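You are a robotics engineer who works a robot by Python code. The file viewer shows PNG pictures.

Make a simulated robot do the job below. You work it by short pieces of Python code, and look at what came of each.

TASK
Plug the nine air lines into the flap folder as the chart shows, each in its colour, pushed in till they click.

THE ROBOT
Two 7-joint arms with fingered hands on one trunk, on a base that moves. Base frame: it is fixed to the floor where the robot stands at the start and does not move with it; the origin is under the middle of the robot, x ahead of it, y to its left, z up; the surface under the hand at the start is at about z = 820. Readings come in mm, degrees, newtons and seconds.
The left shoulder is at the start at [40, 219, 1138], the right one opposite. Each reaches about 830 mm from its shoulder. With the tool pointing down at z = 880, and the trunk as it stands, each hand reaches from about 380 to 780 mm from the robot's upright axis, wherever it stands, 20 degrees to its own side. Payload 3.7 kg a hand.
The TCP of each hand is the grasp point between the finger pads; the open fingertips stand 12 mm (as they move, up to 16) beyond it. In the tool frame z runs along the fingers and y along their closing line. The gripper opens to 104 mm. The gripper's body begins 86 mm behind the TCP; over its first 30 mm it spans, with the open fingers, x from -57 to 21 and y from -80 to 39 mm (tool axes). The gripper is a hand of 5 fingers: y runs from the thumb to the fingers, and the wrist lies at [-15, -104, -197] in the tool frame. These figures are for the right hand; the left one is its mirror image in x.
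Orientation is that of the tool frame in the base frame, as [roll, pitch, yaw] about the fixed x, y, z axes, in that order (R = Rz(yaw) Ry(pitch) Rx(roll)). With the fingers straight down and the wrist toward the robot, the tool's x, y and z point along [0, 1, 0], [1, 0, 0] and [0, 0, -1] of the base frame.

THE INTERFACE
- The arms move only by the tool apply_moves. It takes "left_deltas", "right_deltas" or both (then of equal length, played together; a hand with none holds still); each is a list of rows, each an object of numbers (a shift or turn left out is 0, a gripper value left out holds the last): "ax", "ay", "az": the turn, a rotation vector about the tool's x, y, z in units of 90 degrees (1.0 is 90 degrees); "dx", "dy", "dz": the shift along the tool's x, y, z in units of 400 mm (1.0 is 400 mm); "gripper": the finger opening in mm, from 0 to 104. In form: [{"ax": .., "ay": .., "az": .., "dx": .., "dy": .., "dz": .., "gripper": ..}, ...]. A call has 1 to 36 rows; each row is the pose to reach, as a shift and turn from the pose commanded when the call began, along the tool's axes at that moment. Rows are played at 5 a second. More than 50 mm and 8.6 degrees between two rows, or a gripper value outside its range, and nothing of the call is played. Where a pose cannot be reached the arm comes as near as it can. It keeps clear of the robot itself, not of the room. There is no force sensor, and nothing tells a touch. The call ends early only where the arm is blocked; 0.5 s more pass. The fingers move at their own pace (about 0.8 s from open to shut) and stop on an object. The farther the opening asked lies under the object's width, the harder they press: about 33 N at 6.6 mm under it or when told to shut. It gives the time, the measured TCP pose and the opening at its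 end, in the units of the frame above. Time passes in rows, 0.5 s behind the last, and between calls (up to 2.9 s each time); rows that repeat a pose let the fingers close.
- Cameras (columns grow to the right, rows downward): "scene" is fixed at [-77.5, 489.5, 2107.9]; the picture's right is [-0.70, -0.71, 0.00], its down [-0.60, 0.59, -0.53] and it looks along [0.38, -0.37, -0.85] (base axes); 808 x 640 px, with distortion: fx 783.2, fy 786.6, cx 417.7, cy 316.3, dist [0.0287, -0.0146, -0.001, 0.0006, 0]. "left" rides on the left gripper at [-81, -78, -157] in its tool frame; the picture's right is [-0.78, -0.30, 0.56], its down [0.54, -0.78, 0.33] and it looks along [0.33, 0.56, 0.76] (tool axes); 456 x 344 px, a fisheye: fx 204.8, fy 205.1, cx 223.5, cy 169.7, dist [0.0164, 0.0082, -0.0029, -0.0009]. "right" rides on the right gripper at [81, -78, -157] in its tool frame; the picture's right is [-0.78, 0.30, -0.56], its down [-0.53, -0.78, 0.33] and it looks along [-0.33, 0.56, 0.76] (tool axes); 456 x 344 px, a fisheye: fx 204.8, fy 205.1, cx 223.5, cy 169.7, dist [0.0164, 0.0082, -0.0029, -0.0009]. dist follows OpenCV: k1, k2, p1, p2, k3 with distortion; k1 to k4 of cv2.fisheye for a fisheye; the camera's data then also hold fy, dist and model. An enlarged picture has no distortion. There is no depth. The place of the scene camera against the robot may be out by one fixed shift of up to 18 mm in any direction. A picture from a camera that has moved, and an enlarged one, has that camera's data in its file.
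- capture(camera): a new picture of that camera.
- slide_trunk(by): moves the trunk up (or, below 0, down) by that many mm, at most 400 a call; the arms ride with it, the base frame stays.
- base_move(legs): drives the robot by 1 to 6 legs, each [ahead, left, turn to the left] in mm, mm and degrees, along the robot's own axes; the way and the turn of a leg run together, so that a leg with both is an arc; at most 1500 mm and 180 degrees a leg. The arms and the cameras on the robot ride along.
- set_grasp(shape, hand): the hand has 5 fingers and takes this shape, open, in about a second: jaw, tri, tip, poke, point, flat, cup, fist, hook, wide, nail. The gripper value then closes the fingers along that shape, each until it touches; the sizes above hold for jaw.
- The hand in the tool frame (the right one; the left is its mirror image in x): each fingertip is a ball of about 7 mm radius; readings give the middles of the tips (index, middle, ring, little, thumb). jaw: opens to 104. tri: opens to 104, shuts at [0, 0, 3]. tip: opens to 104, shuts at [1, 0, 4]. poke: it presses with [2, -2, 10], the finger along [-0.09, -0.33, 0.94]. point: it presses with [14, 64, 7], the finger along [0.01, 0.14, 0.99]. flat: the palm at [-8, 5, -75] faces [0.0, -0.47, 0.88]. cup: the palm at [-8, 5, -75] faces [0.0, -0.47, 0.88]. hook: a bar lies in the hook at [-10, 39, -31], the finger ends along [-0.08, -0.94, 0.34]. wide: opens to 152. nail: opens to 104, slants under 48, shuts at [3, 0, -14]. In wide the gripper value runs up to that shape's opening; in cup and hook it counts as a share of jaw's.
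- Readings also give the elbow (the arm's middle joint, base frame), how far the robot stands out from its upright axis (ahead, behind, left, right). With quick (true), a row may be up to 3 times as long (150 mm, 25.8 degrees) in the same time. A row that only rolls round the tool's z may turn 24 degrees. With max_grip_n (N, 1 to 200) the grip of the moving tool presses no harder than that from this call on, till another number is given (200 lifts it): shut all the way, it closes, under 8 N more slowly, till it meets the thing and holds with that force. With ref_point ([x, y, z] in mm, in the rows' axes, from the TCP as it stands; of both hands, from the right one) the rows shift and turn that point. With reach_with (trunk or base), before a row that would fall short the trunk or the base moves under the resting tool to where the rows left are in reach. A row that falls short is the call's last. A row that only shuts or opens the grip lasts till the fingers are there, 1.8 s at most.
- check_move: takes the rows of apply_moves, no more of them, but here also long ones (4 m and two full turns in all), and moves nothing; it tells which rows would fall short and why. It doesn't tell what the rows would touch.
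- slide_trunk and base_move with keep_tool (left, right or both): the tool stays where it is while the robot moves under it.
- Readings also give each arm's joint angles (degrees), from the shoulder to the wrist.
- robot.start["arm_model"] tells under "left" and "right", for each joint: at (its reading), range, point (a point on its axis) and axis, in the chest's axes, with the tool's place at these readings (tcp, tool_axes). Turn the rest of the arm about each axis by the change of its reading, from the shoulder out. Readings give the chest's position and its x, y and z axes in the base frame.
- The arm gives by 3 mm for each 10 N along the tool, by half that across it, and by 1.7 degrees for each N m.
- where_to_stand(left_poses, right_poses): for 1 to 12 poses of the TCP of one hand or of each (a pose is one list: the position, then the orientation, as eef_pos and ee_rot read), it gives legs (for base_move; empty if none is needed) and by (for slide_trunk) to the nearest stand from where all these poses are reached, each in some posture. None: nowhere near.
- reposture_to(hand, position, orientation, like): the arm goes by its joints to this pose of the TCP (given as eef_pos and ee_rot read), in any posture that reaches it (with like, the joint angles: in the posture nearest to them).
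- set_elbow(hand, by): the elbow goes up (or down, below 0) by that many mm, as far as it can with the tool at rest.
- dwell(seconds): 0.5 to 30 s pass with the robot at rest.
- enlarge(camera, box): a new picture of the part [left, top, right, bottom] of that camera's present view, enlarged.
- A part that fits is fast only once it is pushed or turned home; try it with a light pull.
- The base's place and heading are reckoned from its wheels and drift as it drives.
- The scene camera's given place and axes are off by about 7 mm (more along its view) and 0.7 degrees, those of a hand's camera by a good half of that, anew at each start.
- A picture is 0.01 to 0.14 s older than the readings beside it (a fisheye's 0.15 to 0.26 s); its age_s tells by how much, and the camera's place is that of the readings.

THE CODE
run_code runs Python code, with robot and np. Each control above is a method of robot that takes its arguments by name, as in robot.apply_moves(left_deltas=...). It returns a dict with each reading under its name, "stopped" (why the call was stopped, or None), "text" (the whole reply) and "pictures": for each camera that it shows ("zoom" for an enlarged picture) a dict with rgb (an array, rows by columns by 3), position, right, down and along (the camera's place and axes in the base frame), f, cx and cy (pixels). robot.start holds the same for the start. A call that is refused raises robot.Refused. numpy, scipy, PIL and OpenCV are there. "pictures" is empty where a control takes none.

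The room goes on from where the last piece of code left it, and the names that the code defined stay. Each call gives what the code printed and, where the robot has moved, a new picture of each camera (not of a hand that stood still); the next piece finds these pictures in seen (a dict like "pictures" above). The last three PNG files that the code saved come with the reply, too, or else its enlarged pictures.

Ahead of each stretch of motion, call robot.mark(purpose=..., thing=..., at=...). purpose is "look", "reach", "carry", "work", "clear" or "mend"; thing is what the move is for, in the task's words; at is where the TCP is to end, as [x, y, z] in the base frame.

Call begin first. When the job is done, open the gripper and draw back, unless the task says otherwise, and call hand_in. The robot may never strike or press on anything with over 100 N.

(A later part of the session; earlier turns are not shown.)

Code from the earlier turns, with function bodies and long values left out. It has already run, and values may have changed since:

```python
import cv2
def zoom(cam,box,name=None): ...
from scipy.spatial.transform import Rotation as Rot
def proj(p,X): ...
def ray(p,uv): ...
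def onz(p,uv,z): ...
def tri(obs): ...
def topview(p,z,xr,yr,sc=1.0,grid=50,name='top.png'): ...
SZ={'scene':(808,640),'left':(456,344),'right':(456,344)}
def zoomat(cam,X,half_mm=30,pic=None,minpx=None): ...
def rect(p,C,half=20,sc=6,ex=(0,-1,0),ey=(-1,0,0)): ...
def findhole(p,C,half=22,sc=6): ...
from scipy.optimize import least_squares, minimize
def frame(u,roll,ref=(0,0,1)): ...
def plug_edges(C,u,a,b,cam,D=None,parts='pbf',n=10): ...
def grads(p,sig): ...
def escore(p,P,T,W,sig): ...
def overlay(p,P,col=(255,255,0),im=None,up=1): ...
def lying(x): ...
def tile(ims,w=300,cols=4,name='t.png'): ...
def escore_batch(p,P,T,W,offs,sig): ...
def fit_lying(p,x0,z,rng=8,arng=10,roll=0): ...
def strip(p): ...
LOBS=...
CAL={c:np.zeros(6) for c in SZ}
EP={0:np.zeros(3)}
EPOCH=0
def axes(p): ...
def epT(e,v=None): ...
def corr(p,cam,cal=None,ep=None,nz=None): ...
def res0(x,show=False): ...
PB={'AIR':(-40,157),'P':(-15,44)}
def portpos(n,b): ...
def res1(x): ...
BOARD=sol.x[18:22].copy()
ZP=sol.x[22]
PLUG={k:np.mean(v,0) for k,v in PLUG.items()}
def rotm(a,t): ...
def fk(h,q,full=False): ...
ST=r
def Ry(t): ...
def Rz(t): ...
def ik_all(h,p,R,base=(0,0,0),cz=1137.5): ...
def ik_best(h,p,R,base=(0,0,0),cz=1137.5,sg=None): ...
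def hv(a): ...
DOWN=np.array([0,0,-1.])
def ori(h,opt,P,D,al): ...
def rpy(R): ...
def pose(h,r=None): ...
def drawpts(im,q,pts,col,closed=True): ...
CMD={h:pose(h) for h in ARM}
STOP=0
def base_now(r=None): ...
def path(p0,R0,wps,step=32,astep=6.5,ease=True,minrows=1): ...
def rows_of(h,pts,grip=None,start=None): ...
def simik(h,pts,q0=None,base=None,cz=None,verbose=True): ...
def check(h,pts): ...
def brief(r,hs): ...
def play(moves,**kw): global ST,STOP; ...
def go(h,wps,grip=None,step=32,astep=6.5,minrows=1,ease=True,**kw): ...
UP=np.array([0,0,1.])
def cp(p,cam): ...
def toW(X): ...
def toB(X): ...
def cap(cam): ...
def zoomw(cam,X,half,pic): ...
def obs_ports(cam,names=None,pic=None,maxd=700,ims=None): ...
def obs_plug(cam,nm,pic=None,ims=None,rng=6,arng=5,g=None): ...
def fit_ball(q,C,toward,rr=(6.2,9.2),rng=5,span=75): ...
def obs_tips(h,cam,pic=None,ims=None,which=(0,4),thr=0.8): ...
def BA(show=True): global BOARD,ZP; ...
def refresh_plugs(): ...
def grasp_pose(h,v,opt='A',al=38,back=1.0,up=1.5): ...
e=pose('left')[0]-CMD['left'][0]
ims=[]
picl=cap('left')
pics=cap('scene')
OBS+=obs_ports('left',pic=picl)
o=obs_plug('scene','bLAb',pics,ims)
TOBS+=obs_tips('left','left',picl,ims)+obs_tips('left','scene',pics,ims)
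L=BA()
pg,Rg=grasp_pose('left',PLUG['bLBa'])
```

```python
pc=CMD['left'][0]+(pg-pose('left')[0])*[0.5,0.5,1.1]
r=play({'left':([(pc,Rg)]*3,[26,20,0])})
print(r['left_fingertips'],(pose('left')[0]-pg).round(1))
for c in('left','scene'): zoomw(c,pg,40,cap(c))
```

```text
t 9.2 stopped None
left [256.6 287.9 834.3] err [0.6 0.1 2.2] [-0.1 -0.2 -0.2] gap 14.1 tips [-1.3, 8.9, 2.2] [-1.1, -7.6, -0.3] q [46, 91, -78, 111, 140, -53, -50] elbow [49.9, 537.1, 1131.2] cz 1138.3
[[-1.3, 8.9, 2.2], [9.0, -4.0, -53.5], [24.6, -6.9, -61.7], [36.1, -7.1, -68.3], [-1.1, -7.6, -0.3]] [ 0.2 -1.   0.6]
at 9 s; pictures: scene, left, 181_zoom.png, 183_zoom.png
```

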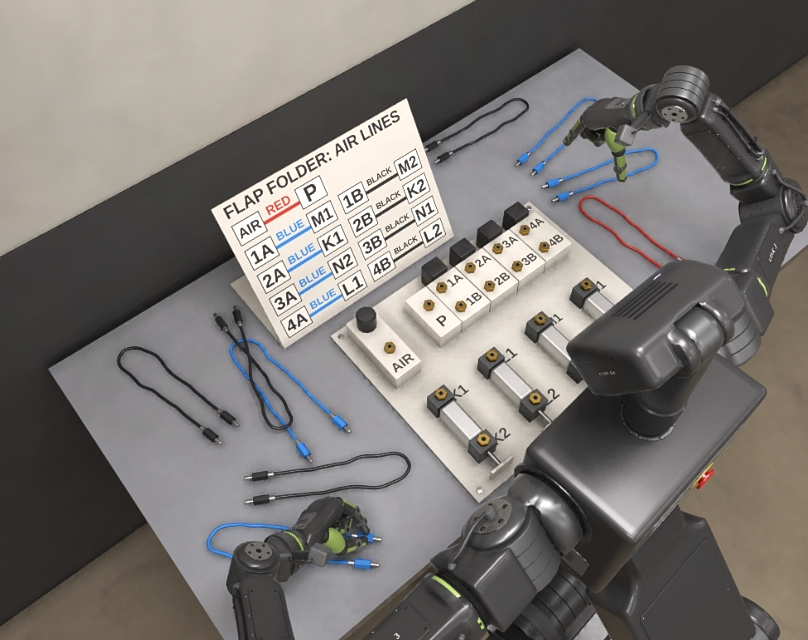

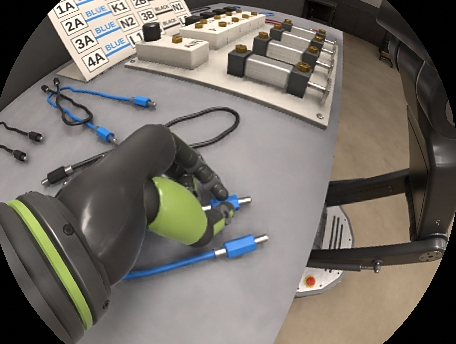

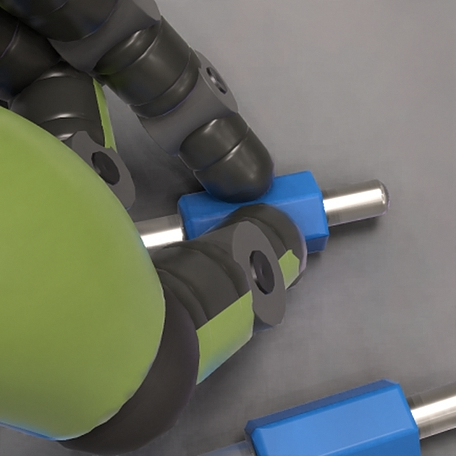

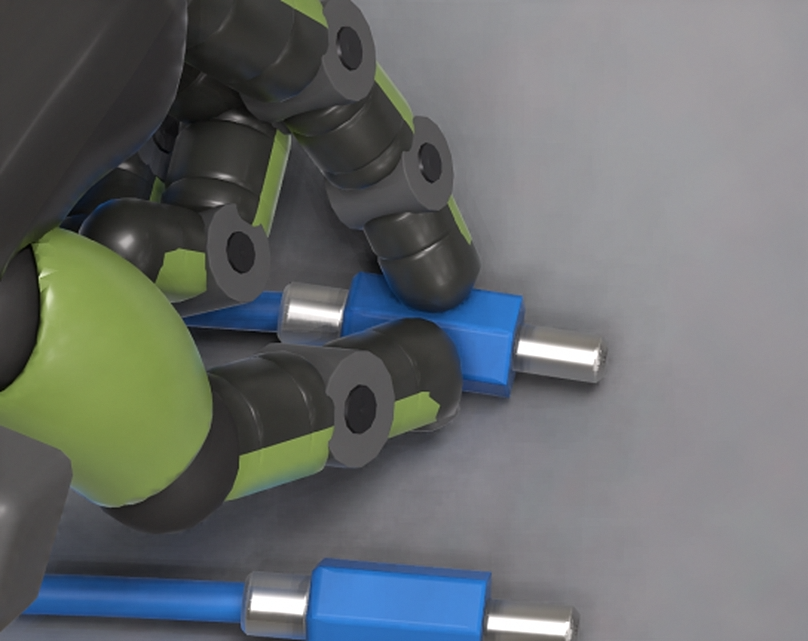

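```python
def fit_plug3(qs,C,u,a,iters=(0.5,0.25,0.15),masks=None,parts='pbf',prior=None,D=None):
    """6-dof fit of the plug to several corrected pictures"""
    C=np.array(C,float); u=np.array(u,float); u/=np.linalg.norm(u); a=a-(a@u)*u; a/=np.linalg.norm(a); A=np.array([u,a,np.cross(u,a)]).T
    def st(x):
        R=A@Rot.from_rotvec(x[3:]*[3,2,2],degrees=True).as_matrix(); return C+A@x[:3],R[:,0],R[:,1],R[:,2]
    ppm=[np.linalg.norm(proj(q,C+q['right'])-proj(q,C)) for q in qs]
    def f(x,s):
        c=st(x); t=0
        for q,m in zip(qs,ppm):
            P,T,W=plug_edges(*c,q['position'],D,parts)
            t+=escore_batch(q,P,T,W,np.zeros((1,3)),round(max(s*m,0.9),1))[0]
        return -t/len(qs)+(prior(*c) if prior else 0)
    best=None; rs=np.random.RandomState(0)
    for k in range(8):
        x=rs.randn(6)*[.7,.7,.7,2,1,1]*(k>0)
        for s in iters:
            r=minimize(f,x,args=(s,),method='Powell',options=dict(xtol=0.02,ftol=1e-3,direc=np.eye(6)*s*1.5,maxfev=500)) if False else minimize(f,x,args=(s,),method='Nelder-Mead',options=dict(initial_simplex=x+np.vstack([np.zeros(6),np.eye(6)*2*s]),xatol=0.02,fatol=1e-4,maxfev=350))
            x=r.x
        if best is None or r.fun<best.fun: best=r
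    return st(best.x),-best.fun
import time; t0=time.time()
X=np.array([*PLUG['bLBa'][:2],ZP]); qs=[zoomw(c,X,35,cap(c))[1] for c in('left','scene')]
c,s=fit_plug3(qs,X,hv(-143),hv(-53)); print(time.time()-t0,s,[k.round(3) for k in c])
pT,RT=pose('left'); ims=[overlay(q,plug_edges(*c,q['position'])[0]) for q in qs]
for k in(0,4):
    C=pT+RT@ST['left_fingertips'][k]; print(k,C.round(1),'rel plug',(np.array(c[1:])@(C-c[0])).round(1))
    for q,im in zip(qs,ims):
        v=C-q['position']; v/=np.linalg.norm(v); a=np.cross(v,UP); a/=np.linalg.norm(a); b=np.cross(v,a); th=np.linspace(0,6.28,40)[:,None]
        overlay(q,C+(6.9 if k==0 else 8.2)*(np.cos(th)*a+np.sin(th)*b),(255,0,0),im)
tile(ims,700,2)
print(ST['text'])
```

```text
42.9718451499939 0.43274485628752013 [array([252.674, 288.846, 829.705]), array([-0.77 , -0.635, -0.067]), array([ 0.638, -0.768, -0.057]), array([-0.015, -0.087,  0.996])]
0 [260.6 279.6 833.4] rel plug [-0.4 11.9  4.4]
4 [251.1 293.2 835.2] rel plug [-2.  -4.7  5.1]
time: 9.2
left_eef_pos: [256.6, 287.9, 834.3]
left_ee_rot: [179.7, 37.9, 40.3]
left_finger_gap: 14.1
left_shape: tip
left_fingertips: [[-1.3, 8.9, 2.2], [9.0, -4.0, -53.5], [24.6, -6.9, -61.7], [36.1, -7.1, -68.3], [-1.1, -7.6, -0.3]]
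left_joint angles: [45.8, 91.2, -78.3, 111.3, 139.9, -53.1, -49.8]
left_elbow: [49.9, 537.1, 1131.2]
right_eef_pos: [391.4, -396.5, 1095.3]
right_ee_rot: [-179.9, -0.1, 90.0]
right_finger_gap: 103.7
right_shape: tip
right_fingertips: [[0.1, 57.7, 2.1], [-9.0, -4.1, -46.9], [-24.6, -7.5, -55.3], [-35.8, -9.0, -62.2], [-0.3, -60.0, 2.0]]
right_joint angles: [41.1, 73.7, 2.0, 118.0, 78.3, -103.0, 27.0]
right_elbow: [113.7, -522.9, 1085.7]
left joints allow a turn about the tool's z of: [150.0, -180.0]
trunk travel left (down, up): [-375.0, 96.0]
robot x, y, heading: [0.6, -1.3, -0.0]
stands out: [459.0, 360.0, 597.0, 597.0]
chest position: [1.8, -0.0, 1138.3]
chest axes: [[1.0, 0.0, -0.0002], [0.0, 1.0, 0.0002], [0.0002, -0.0002, 1.0]]
at 9 s; pictures: t.png
```

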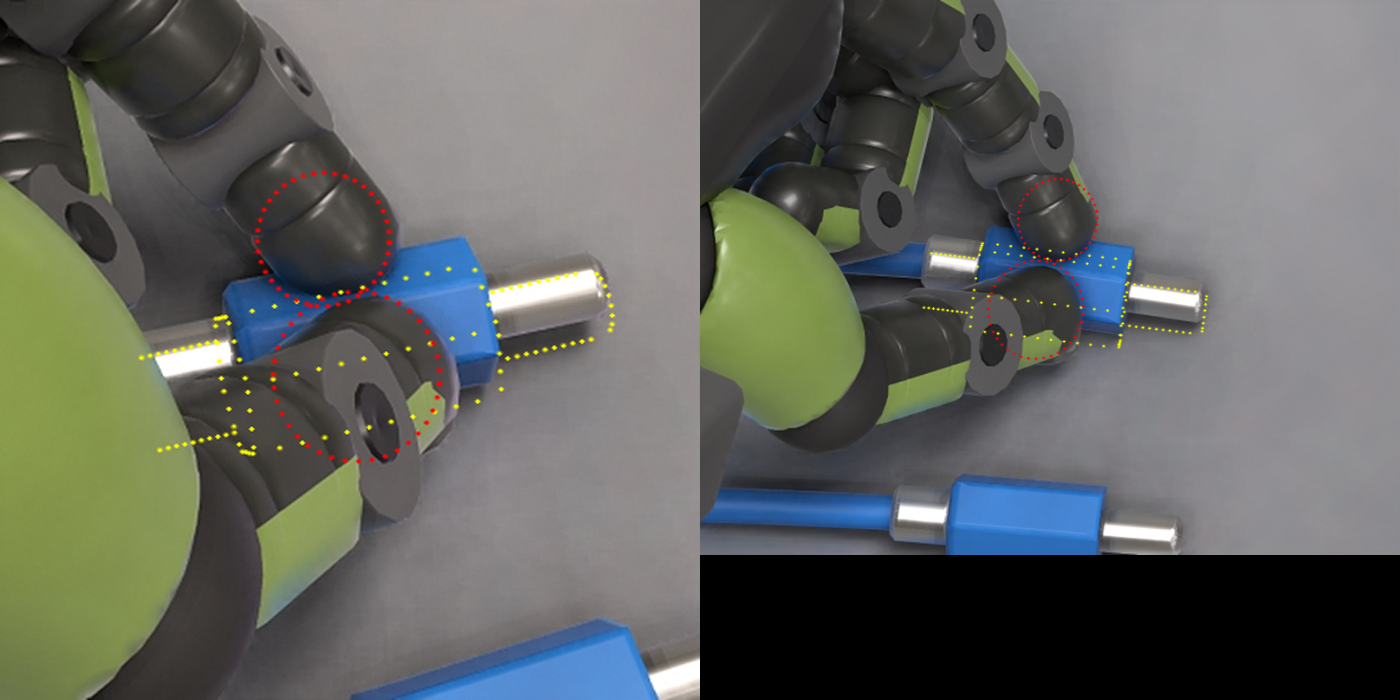

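```python
C=np.array([255,286,833.])
p1=robot.enlarge(camera='left',box=[212,187,252,227])['pictures']['zoom']
uv=proj(cp(cap('scene'),'scene'),C)[0]
p2=robot.enlarge(camera='scene',box=[int(uv[0]-25),int(uv[1]-20),int(uv[0]+25),int(uv[1]+20)])['pictures']['zoom']
print(p1['f'],p2['f'])
tile([p1['rgb'],p2['rgb']],800,2)
```

```text
1701.1 12144.8
at 9 s; pictures: t.png
```

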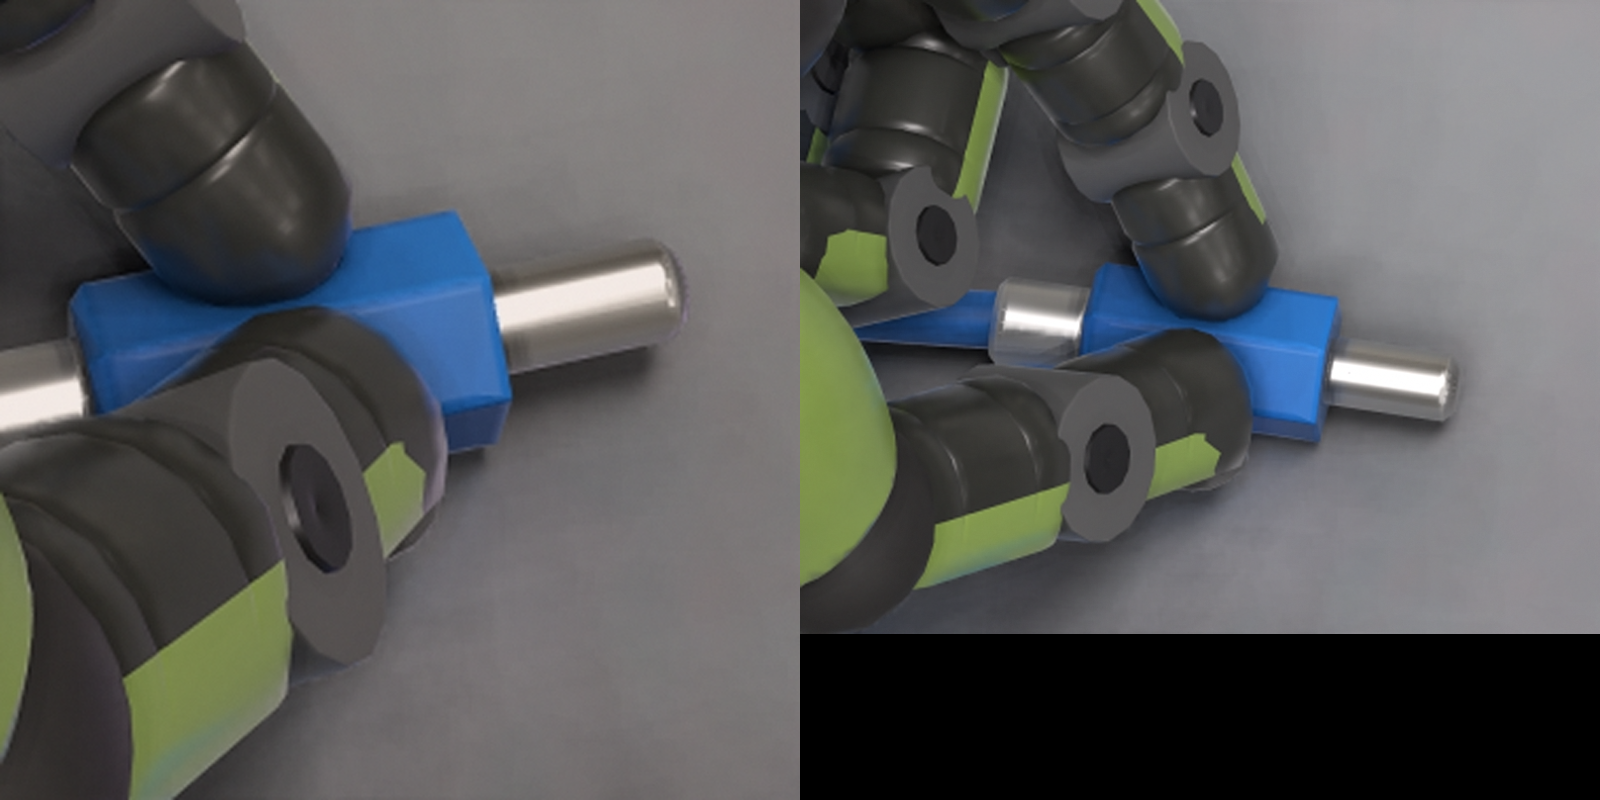

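```python
robot.mark(purpose='carry',thing='blue air line (2A-K1), first plug',at=(portpos('K1',BOARD)+15*UP).round().tolist())
pc,Rc=CMD['left']
r=play({'left':([(pc+z*UP,Rc) for z in(4,12,24,38,50)],0)})
print(r['left_fingertips'])
C=pose('left')[0]
for c in('left','scene'): zoomw(c,C,40,cap(c))
```

```text
t 10.7 stopped None
left [256.4 287.8 883.4] err [ 0.4 -0.   1.3] [-0.1 -0.2 -0.1] gap 7.4 tips [-1.8, 6.9, 3.1] [-0.7, -8.8, 2.6] q [49, 96, -74, 116, 140, -57, -44] elbow [35.5, 537.8, 1150.6] cz 1138.3
[[-1.8, 6.9, 3.1], [7.7, -1.5, -59.3], [25.4, -4.2, -66.1], [36.9, -4.9, -71.4], [-0.7, -8.8, 2.6]]
at 11 s; pictures: scene, left, 194_zoom.png, 196_zoom.png
```

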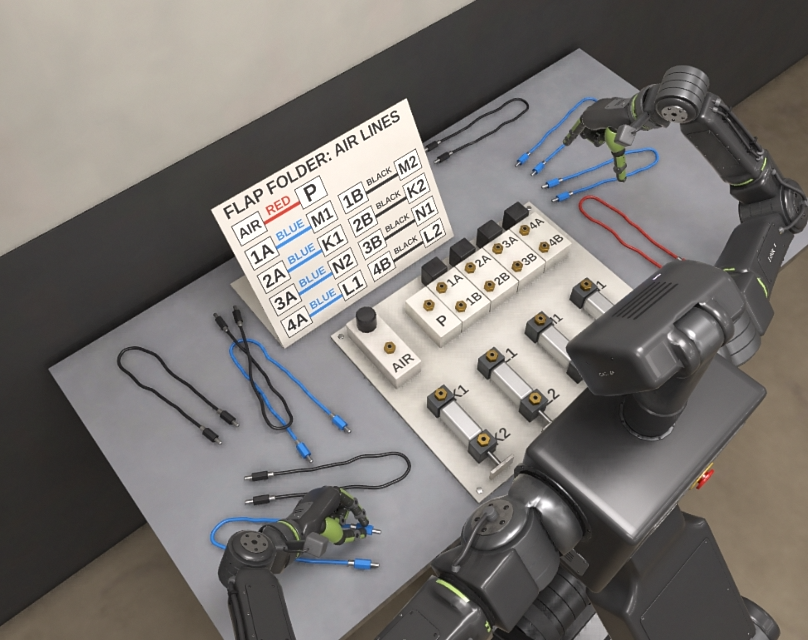

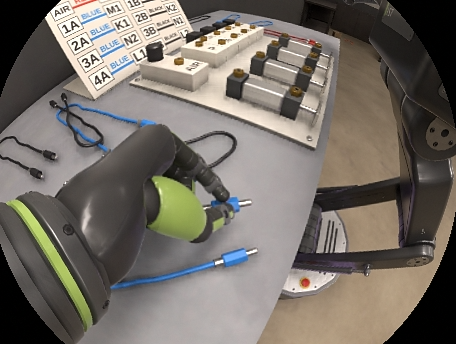

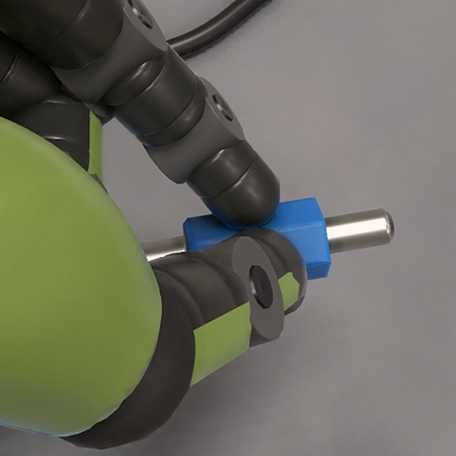

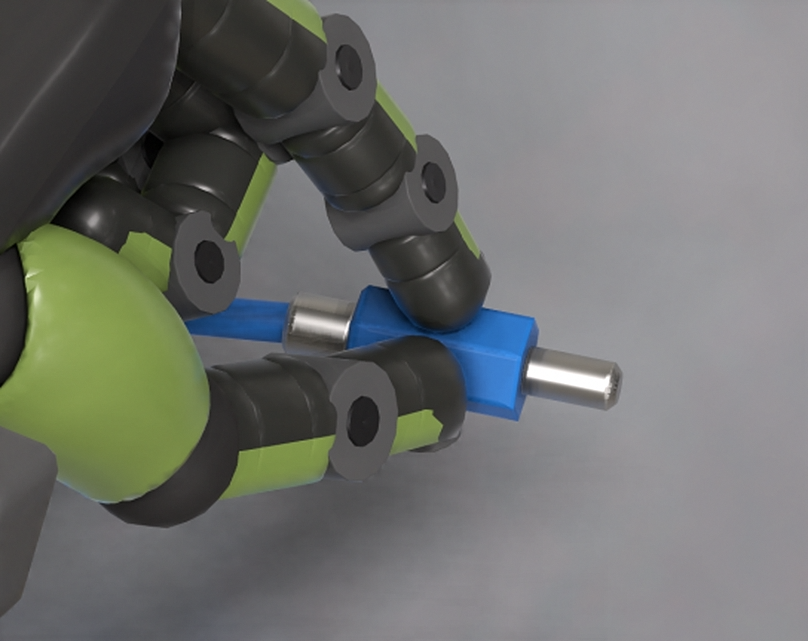

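```python
def gstack(p,sig):
    key=('G',sig)
    if key not in p:
        f=np.sqrt(p['rgb'].astype(np.float32)+4); f=cv2.GaussianBlur(f,(0,0),sig)
        gx=cv2.Sobel(f,cv2.CV_32F,1,0,ksize=3)*(sig/8); gy=cv2.Sobel(f,cv2.CV_32F,0,1,ksize=3)*(sig/8)
        p[key]=(gx,gy)
    return p[key]
def finger_mask(q,h,P):
    """True where the model point is not behind (or in) a finger"""
    pT,RT=pose(h); ok=np.ones(len(P),bool); cam=q['position']; V=P-cam; dist=np.linalg.norm(V,axis=1); V=V/dist[:,None]
    sx=1 if h=='right' else -1; t=np.array(ST[h+'_fingertips']); S=[]
    for f in np.linspace(0,1,8):
        S.append((t[0]+f*np.array([2*sx,22,-30]),7.8+2*f)); S.append((t[4]+f*np.array([2*sx,-20,-38]),9.3+3*f))
    S+=[(np.array([8*sx,-28,-55]),17),(np.array([8*sx,-30,-75]),21)]
    for c,r_ in S:
        d=toW(pT+RT@c)-cam; al=V@d; ok&=~((np.linalg.norm(d-al[:,None]*V,axis=1)<r_)&(al-r_*0.8<dist))
    return ok
def cem_plug(qs,c,h=None,sd=(1.5,1.5,1.5,15,5,5),N=700,its=14,parts='pbf',seed=0,prior=None,wq=None):
    rs=np.random.RandomState(seed); C=np.array(c[0],float); A=np.array(c[1:]).T
    cov=np.diag(np.array(sd,float)**2); ppm=[np.linalg.norm(proj(q,C+q['right'])-proj(q,C)) for q in qs]
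    wq=wq or [1]*len(qs)
    for it in range(its):
        s=[0.6,0.6,0.6,0.45,0.45,0.45,0.3,0.3,0.3][it] if it<9 else 0.18
        x=rs.multivariate_normal(np.zeros(6),cov,N); x[0]=0
        Rr=A@Rot.from_rotvec(x[:,3:],degrees=True).as_matrix(); Cc=C+x[:,:3]@A.T; tot=0; wt=0
        for q,m,w_ in zip(qs,ppm,wq):
            P,T,W=plug_edges(C,*A.T,q['position'],None,parts,n=8)
            if h: k=finger_mask(q,h,P); P,T,W=P[k],T[k],W[k]
            if len(P)==0: continue
            uv0=proj(q,P); t=proj(q,P+0.1*T)-uv0; t/=np.linalg.norm(t,axis=1)[:,None]+1e-12
            Pl=(P-C)@A; X=np.einsum('nij,kj->nki',Rr,Pl)+Cc[:,None]
            uv=proj(q,X.reshape(-1,3)).reshape(N,-1,2).astype(np.float32); gx,gy=gstack(q,round(max(s*m,0.9),1))
            g=cv2.remap(gx,uv[...,0],uv[...,1],cv2.INTER_LINEAR)*-t[:,1,None]+cv2.remap(gy,uv[...,0],uv[...,1],cv2.INTER_LINEAR)*t[:,0,None]
            tot=tot+w_*(np.tanh(np.linalg.norm(g,axis=2)/0.7)*W).sum(1); wt+=w_*W.sum()
        sc=tot/wt; sc0=sc
        if prior: sc=sc-prior(Cc,Rr)
        el=np.argsort(-sc)[:N//14]; w=np.log(len(el)+.5)-np.log(np.arange(1,len(el)+1)); w/=w.sum(); mu=w@x[el]
        dx=x[el]-mu; cov=0.35*cov+0.65*((dx.T*w)@dx+0.5*np.outer(mu,mu))
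        C=C+A@mu[:3]; A=A@Rot.from_rotvec(mu[3:],degrees=True).as_matrix()
    return (C,A[:,0],A[:,1],A[:,2]),float(sc0[el[0]]),np.sqrt(np.diag(cov))
def show_fit(qs,c,h=None,half=34,w=520):
    ims=[]
    for q in qs:
        P=plug_edges(*c,q['position'])[0]
        if h: P=P[finger_mask(q,h,P)]
        v=c[0]-q['position']; v/=np.linalg.norm(v); ex=q['right']-(q['right']@v)*v; ex/=np.linalg.norm(ex); ey=np.cross(v,ex); cen=c[0]+4*c[1]
        sc=w/2/half; im,_=rect(q,cen,half,sc,ex,ey); im=np.ascontiguousarray(im)
        D=P-q['position']; D=q['position']+D*(((cen-q['position'])@v)/(D@v))[:,None]-cen
        for d in D: cv2.circle(im,(int(((d@ex)*sc+(im.shape[1]-1)/2)*16),int(((d@ey)*sc+(im.shape[0]-1)/2)*16)),14,(255,255,0),-1,cv2.LINE_AA,4)
        ims.append(im)
    return ims
def inhand(h,c):
    pT,RT=pose(h); Re,t=epT(EPOCH)
    return RT.T@(toB(c[0])-pT),RT.T@Re.T@np.array(c[1:]).T
t0=time.time()
pT,RT=pose('left'); qs=[zoomw(c,pT,33,cap(c))[1] for c in('left','scene')]
c0=(pT+RT@[-1,-1,3]-4*UP,)+frame(hv(-147),np.radians(30))
res=[cem_plug(qs,c0,'left',seed=k) for k in range(4)]
for c,s,sd in res:
    a,b=inhand('left',c); print(round(s,3),a.round(1),b[:,0].round(3),'world u',c[1].round(3),c[2].round(2),sd.round(2))
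c=max(res,key=lambda r:r[1])[0]; print(time.time()-t0); tile(show_fit(qs,c,'left',w=700),700,2)
```

```text
0.619 [ 2.7 -2.2  8.8] [-0.657 -0.011  0.753] world u [-0.752 -0.631 -0.191] [ 0.57 -0.77  0.29] [0.02 0.03 0.1  2.25 0.34 0.07]
0.626 [ 2.5 -2.2  8.5] [-0.662 -0.015  0.749] world u [-0.755 -0.629 -0.184] [ 0.6  -0.78  0.19] [0.04 0.05 0.18 9.09 0.56 0.1 ]
0.625 [ 2.6 -2.3  8.7] [-0.677 -0.019  0.736] world u [-0.761 -0.628 -0.165] [ 0.5  -0.73  0.46] [0.02 0.04 0.14 1.12 0.29 0.08]
0.626 [ 2.9 -2.1  9. ] [-0.667 -0.013  0.745] world u [-0.755 -0.631 -0.179] [ 0.5  -0.73  0.47] [0.02 0.03 0.09 0.97 0.21 0.07]
6.534538269042969
at 11 s; pictures: t.png
```

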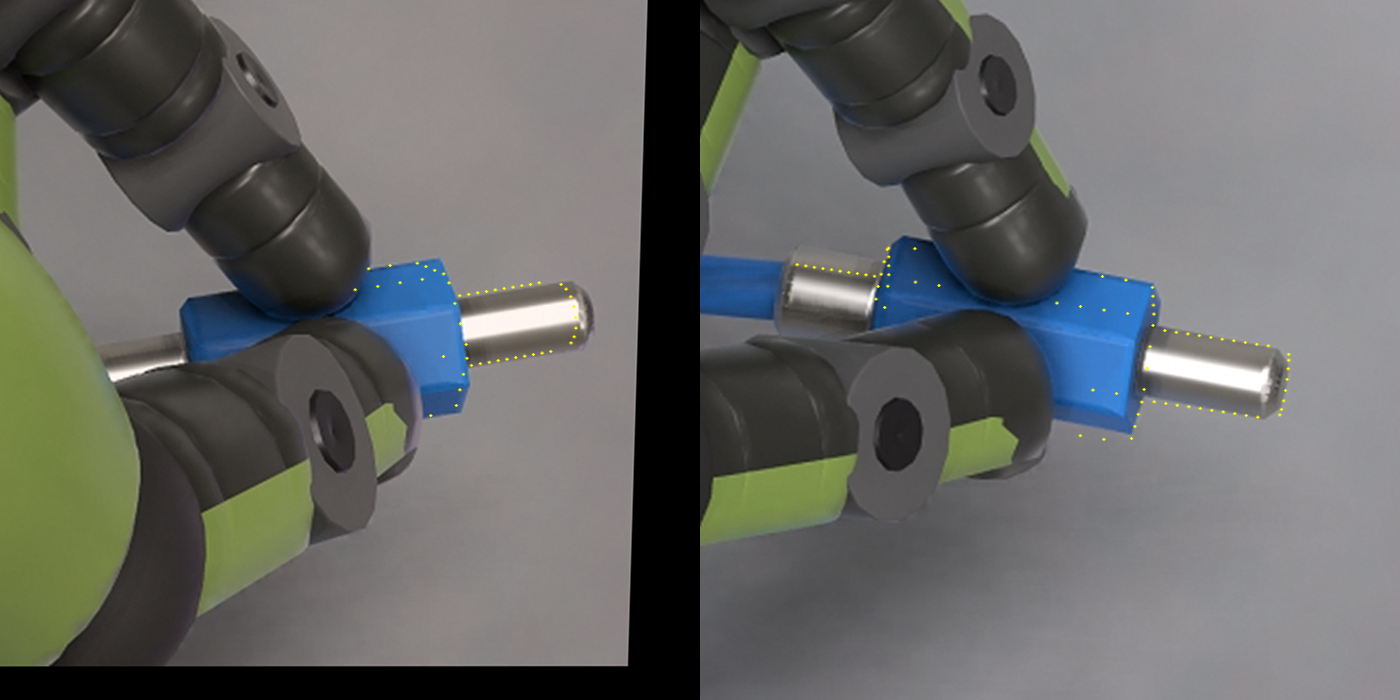

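```python
res=[]
for pit in(5,15,25):
  for roll in(10,30,50):
    u=hv(-146)*np.cos(np.radians(pit))+UP*np.sin(np.radians(pit))
    res.append(cem_plug(qs,(pT+RT@[-1,-1,3]-4*UP,)+frame(u,np.radians(roll)),'left',seed=pit+roll,N=500))
res.sort(key=lambda r:-r[1])
for c,s,sd in res:
    a,b=inhand('left',c); print(round(s,3),a.round(1),b[:,0].round(3),'world u',c[1].round(3),c[2].round(2),(c[0]-pT).round(1))
c=res[0][0]; tile(show_fit(qs,c,'left',w=700),700,2)
```

```text
0.688 [ 1.7 -2.9  7.6] [-0.706 -0.001  0.708] world u [-0.754 -0.645 -0.126] [ 0.26 -0.12 -0.96] [-4.4 -0.1 -7. ]
0.665 [ 1.9 -2.   7.9] [-0.668 -0.033  0.743] world u [-0.768 -0.616 -0.176] [ 0.55 -0.78  0.31] [-3.8 -0.7 -7.4]
0.63 [ 2.5 -2.2  8.6] [-0.664 -0.015  0.747] world u [-0.756 -0.629 -0.182] [ 0.58 -0.77  0.26] [-3.9 -0.5 -8.3]
0.63 [ 2.6 -2.2  8.7] [-0.67  -0.017  0.742] world u [-0.758 -0.629 -0.175] [ 0.49 -0.72  0.49] [-3.9 -0.5 -8.5]
0.625 [ 2.5 -2.4  8.6] [-0.675 -0.019  0.738] world u [-0.76  -0.628 -0.168] [ 0.5  -0.73  0.46] [-4.  -0.4 -8.3]
0.623 [ 2.6 -2.2  8.6] [-0.658 -0.012  0.753] world u [-0.753 -0.63  -0.189] [ 0.59 -0.77  0.24] [-3.9 -0.5 -8.4]
0.619 [ 2.7 -2.2  8.7] [-0.654 -0.009  0.757] world u [-0.75  -0.632 -0.196] [ 0.58 -0.77  0.27] [-3.9 -0.5 -8.5]
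0.504 [ 1.9 -2.4  8.2] [-0.953 -0.169  0.253] world u [-0.799 -0.461  0.386] [ 0.6  -0.56  0.57] [-4.2 -0.6 -7.7]
0.497 [ 0.9 -2.1  8. ] [-0.855 -0.151  0.496] world u [-0.842 -0.523  0.133] [-0.01 -0.24 -0.97] [-4.6 -1.2 -6.9]
at 11 s; pictures: t.png
```

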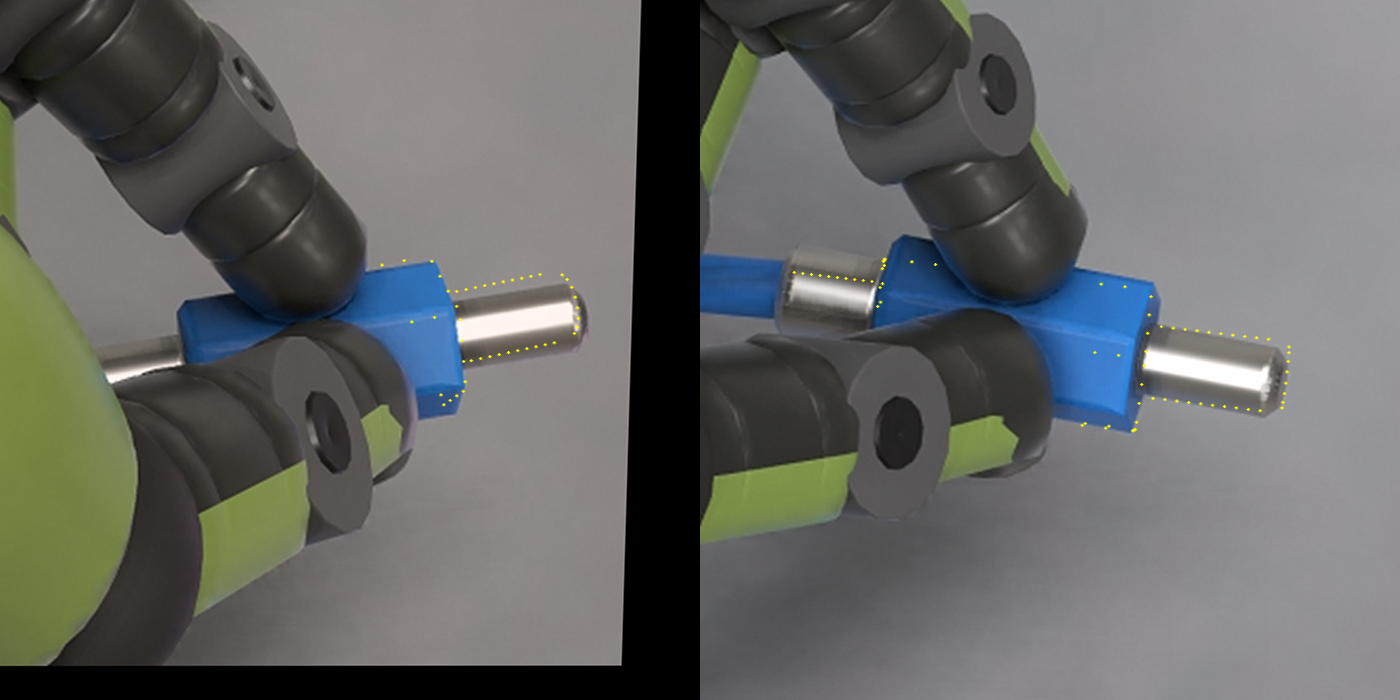

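```python
ims=[]
for q in qs:
    res=[]
    for pit in(0,12):
      for roll in(10,30,50):
        u=hv(-143)*np.cos(np.radians(pit))+UP*np.sin(np.radians(pit))
        res.append(cem_plug([q],(pT+[-3,0,-6],)+frame(u,np.radians(roll)),'left',seed=pit+roll,N=700,sd=(1,1,1,10,4,4)))
    res.sort(key=lambda r:-r[1])
    for c,s,sd in res[:4]:
        a,b=inhand('left',c); print(round(s,3),a.round(1),b[:,0].round(3),'world u',c[1].round(3),c[2].round(2),(c[0]-pT).round(1))
    ims+=show_fit([q],res[0][0],'left',w=700); print(q['position']-pT)
tile(ims,700,2)
```

```text
0.886 [ 4.3 -0.1 14.2] [-0.745 -0.072  0.663] world u [-0.802 -0.594 -0.066] [ 0.48 -0.71  0.52] [ -4.1  -3.4 -13.9]
0.883 [ 4.1 -0.4 13.6] [-0.743 -0.071  0.666] world u [-0.801 -0.594 -0.069] [ 0.48 -0.71  0.51] [ -4.1  -3.1 -13.2]
0.882 [ 4.1 -0.3 13.6] [-0.743 -0.071  0.665] world u [-0.802 -0.594 -0.069] [ 0.48 -0.71  0.52] [ -4.1  -3.1 -13.3]
0.881 [ 3.8 -0.7 12.9] [-0.741 -0.068  0.668] world u [-0.8   -0.596 -0.071] [ 0.48 -0.71  0.51] [ -4.1  -2.7 -12.6]
[-30.64457065  82.62825183 167.92472071]
0.695 [ 3.7 -1.7  9.8] [-0.723 -0.033  0.69 ] world u [-0.776 -0.622 -0.1  ] [ 0.37 -0.57  0.73] [ -3.4  -0.7 -10. ]
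0.692 [ 3.  -2.   8.9] [-0.728 -0.035  0.685] world u [-0.778 -0.622 -0.093] [ 0.46 -0.66  0.59] [-3.6 -0.6 -8.9]
0.69 [ 2.3 -2.3  8.2] [-0.725 -0.035  0.688] world u [-0.777 -0.621 -0.097] [ 0.63 -0.75 -0.23] [-4.  -0.4 -7.9]
0.689 [ 1.3 -2.8  7. ] [-0.723 -0.032  0.691] world u [-0.776 -0.623 -0.101] [ 0.38 -0.59  0.71] [-4.3 -0.  -6.3]
[-337.68140699  207.20732034 1213.586608  ]
at 11 s; pictures: t.png
```

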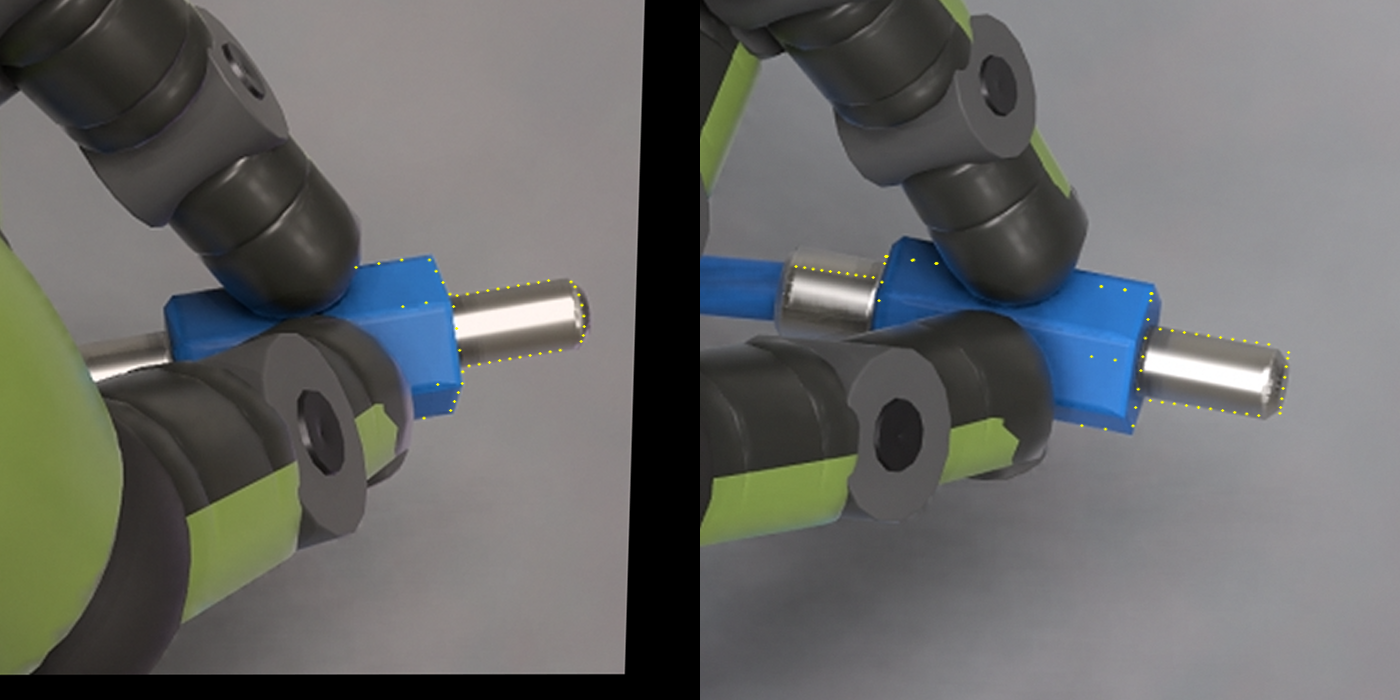

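```python
robot.mark(purpose='mend',thing='blue air line (2A-K1), first plug: grip it lower',at=(pg-3*UP).round().tolist())
pc,Rc=CMD['left']
r=play({'left':([(pc-z*UP,Rc) for z in(10,26,38,45,47,47,47,49,51,53)],[0,0,0,0,0,26,26,26,26,26])})
print(r['left_fingertips'],CMD['left'][0])
C=pose('left')[0]
for c in('left','scene'): zoomw(c,C,40,cap(c))
```

```text
t 13.9 stopped None
left [257.3 288.3 832. ] err [1.3 0.5 2.9] [-0.3 -0.3 -0.2] gap 26.1 tips [-0.4, 19.6, 3.7] [-0.4, -20.9, 3.1] q [45, 91, -77, 111, 140, -53, -50] elbow [53.4, 538.1, 1131.0] cz 1138.3
[[-0.4, 19.6, 3.7], [9.5, -3.2, -47.0], [25.0, -6.8, -55.5], [37.1, -7.2, -62.0], [-0.4, -20.9, 3.1]] [256.04660298 287.81082947 829.0620939 ]
at 14 s; pictures: scene, left, 204_zoom.png, 206_zoom.png
```

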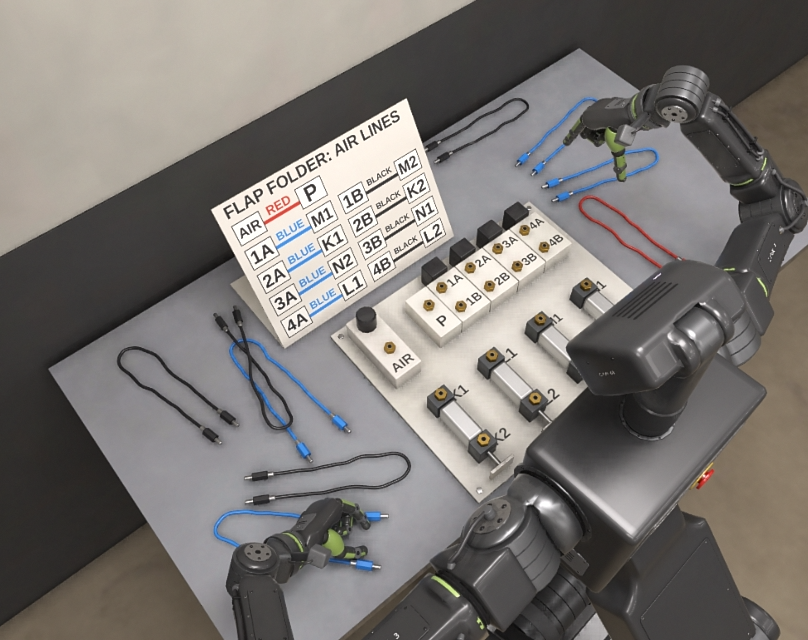

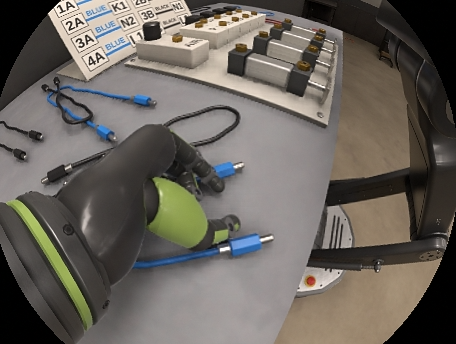

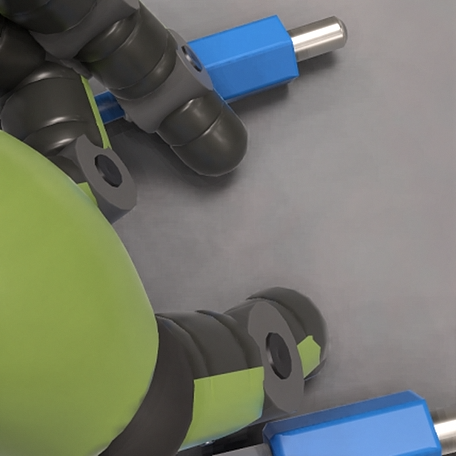

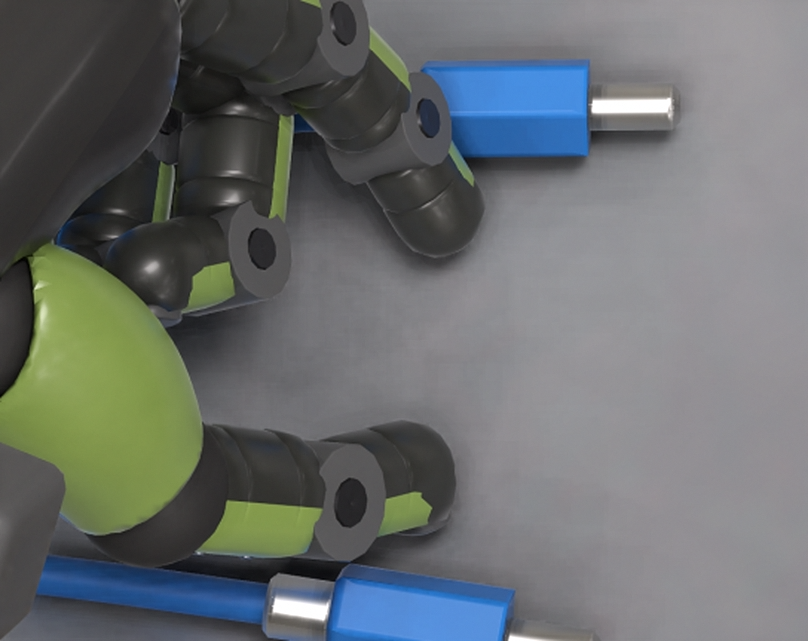

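```python
for o in LOBS:
    if o['lm'] in('bLBa','bLBb'): o['lm']+='_0'
ims=[]; picl=cap('left'); pics=cap('scene')
def guess(cam,pic,uv_pin,uv_rear):
    q=cp(pic,cam); A=onz(q,uv_pin,ZP); B=onz(q,uv_rear,ZP); u=(A-B)/np.linalg.norm(A-B); C=A-27*u
    return np.array([C[0],C[1],np.degrees(np.arctan2(u[1],u[0]))])
PLUG['bLBa']=guess('scene',pics,(388,516),(362,516)); PLUG['bLBb']=guess('scene',pics,(382,567),(352,563))
for nm in('bLBa','bLBb'):
    xs=[]
    for cam,pic in(('scene',pics),('left',picl)):
        o=obs_plug(cam,nm,pic,ims,rng=6 if cam=='scene' else 2,arng=10 if cam=='scene' else 2.5); PLUG[nm]=o['x']; xs.append(o['x'])
    PLUG[nm]=np.mean(xs,0)
tile(ims,400,4)
```

```text
bLBa scene [ 271.2  256.  -136.2] 0.48
bLBa left [ 273.3  255.1 -133.5] 0.5
bLBb scene [ 223.1  317.5 -143.6] 0.74
bLBb left [ 223.8  317.8 -143.6] 0.71
at 14 s; pictures: t.png
```

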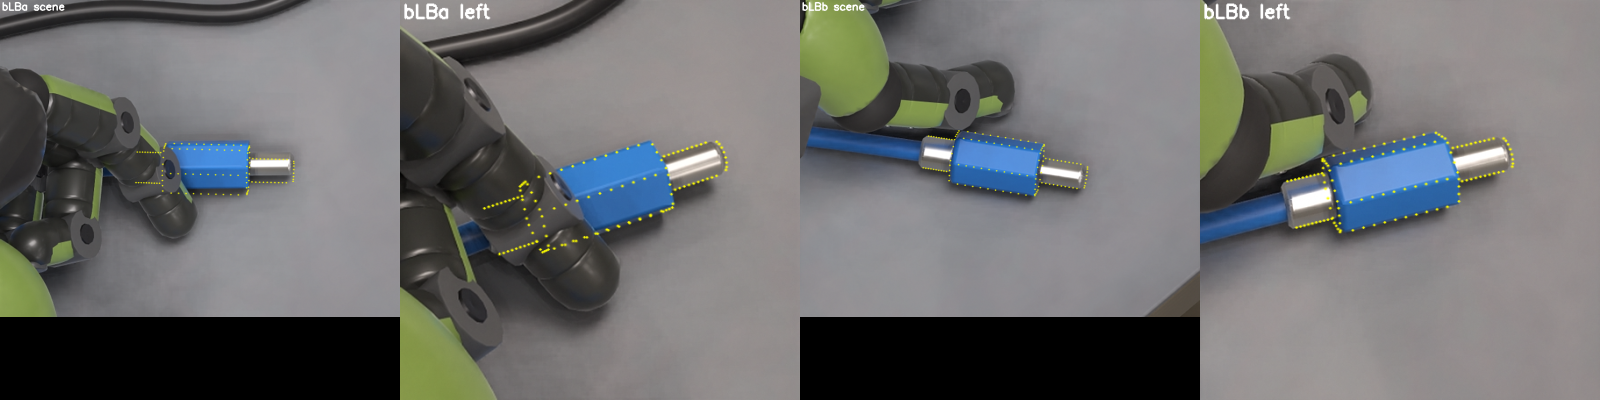

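```python
PLUG['bLBa']=np.array([272,255.7,-135.5])
pg,Rg=grasp_pose('left',PLUG['bLBa'],up=0.2); pc,Rc=CMD['left']
robot.mark(purpose='mend',thing='blue air line (2A-K1), first plug: grip it lower',at=pg.round().tolist())
r=go('left',[(pc+24*UP,Rc),(pg+22*UP,Rg)],32,step=16)
ims=[]; picl=cap('left'); pics=cap('scene')
for cam,pic in(('scene',pics),('left',picl)):
    o=obs_plug(cam,'bLBa',pic,ims,rng=5,arng=7.5)
tile(ims,600,2)
```

```text
t 15.6 stopped None
left [276.2 258.9 853.8] err [ 1.5  1.1 -0.6] [-0.2 -0.  -0.4] gap 32.5 tips [-0.6, 23.1, 4.2] [-0.4, -24.4, 2.8] q [46, 90, -74, 116, 136, -49, -39] elbow [59.4, 536.1, 1130.3] cz 1138.3
bLBa scene [ 272.5  253.8 -133.8] 0.7
bLBa left [ 273.4  254.  -133.8] 0.62
at 16 s; pictures: scene, left, t.png
```

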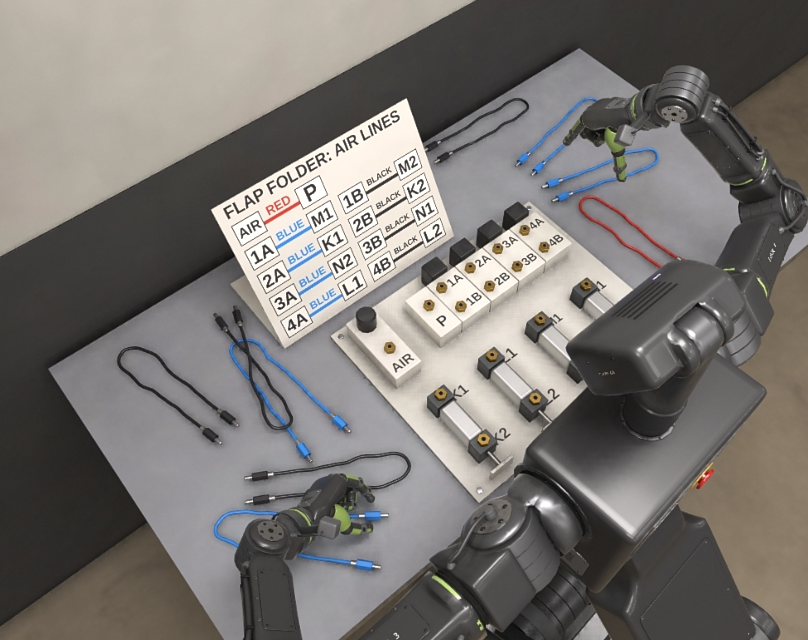

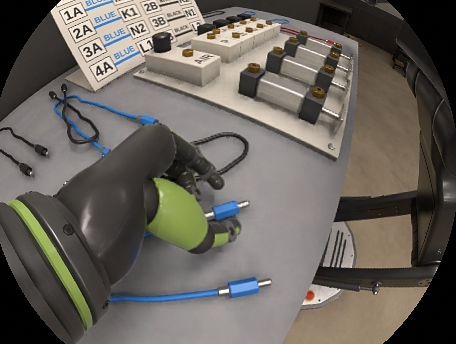

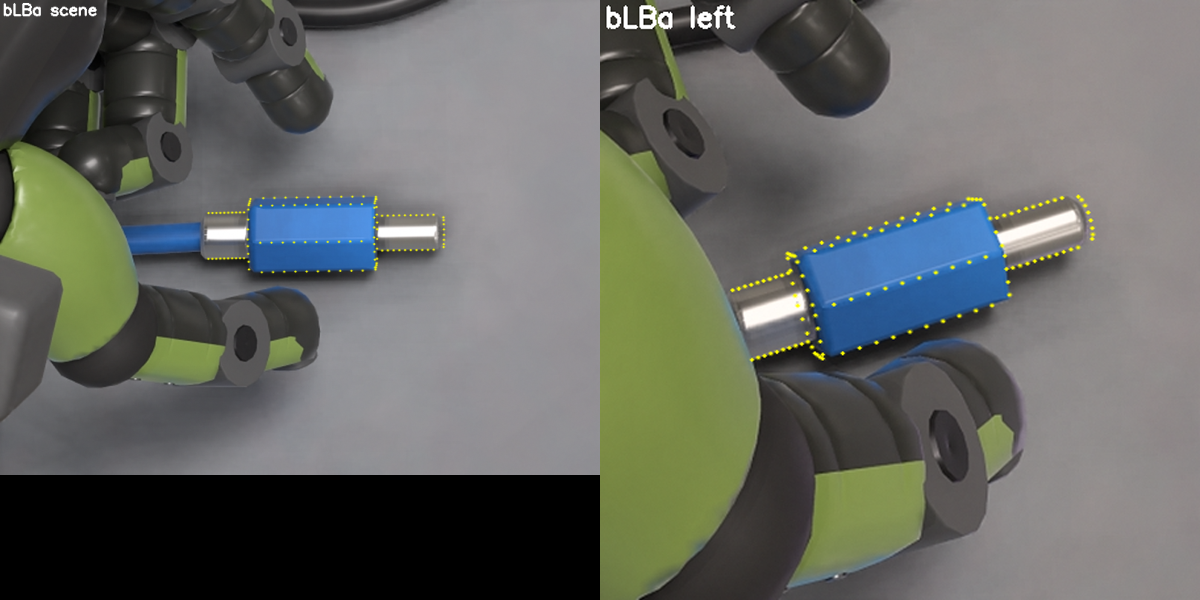

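```python
PLUG['bLBa']=np.array([273,253.9,-133.8])
pg,Rg=grasp_pose('left',PLUG['bLBa'],up=0.2,back=0.5); e=pose('left')[0]-CMD['left'][0]
pc=pg-e*[0.7,0.7,0]; pc[2]=830.0
r=play({'left':([(pc+z*UP,Rg) for z in(16,8,3,0,0,0,0)],[30,28,26,26,24,20,0])},max_grip_n=12)
print(r['left_fingertips'],CMD['left'][0])
C=pose('left')[0]
for c in('left','scene'): zoomw(c,C,30,cap(c))
```

```text
t 18.0 stopped None
left [274.4 256.7 831.9] err [0.1 1.8 1.9] [ 0.1  0.1 -0.3] gap 14.6 tips [-1.5, 12.4, 2.4] [-1.0, -12.5, 2.4] q [44, 89, -76, 115, 136, -45, -41] elbow [64.3, 534.3, 1120.8] cz 1138.3
[[-1.5, 12.4, 2.4], [7.8, -3.9, -52.0], [24.6, -6.2, -59.3], [35.8, -7.3, -65.1], [-1.0, -12.5, 2.4]] [274.2509964  254.94601041 830.        ]
at 18 s; pictures: scene, left, 222_zoom.png, 224_zoom.png
```

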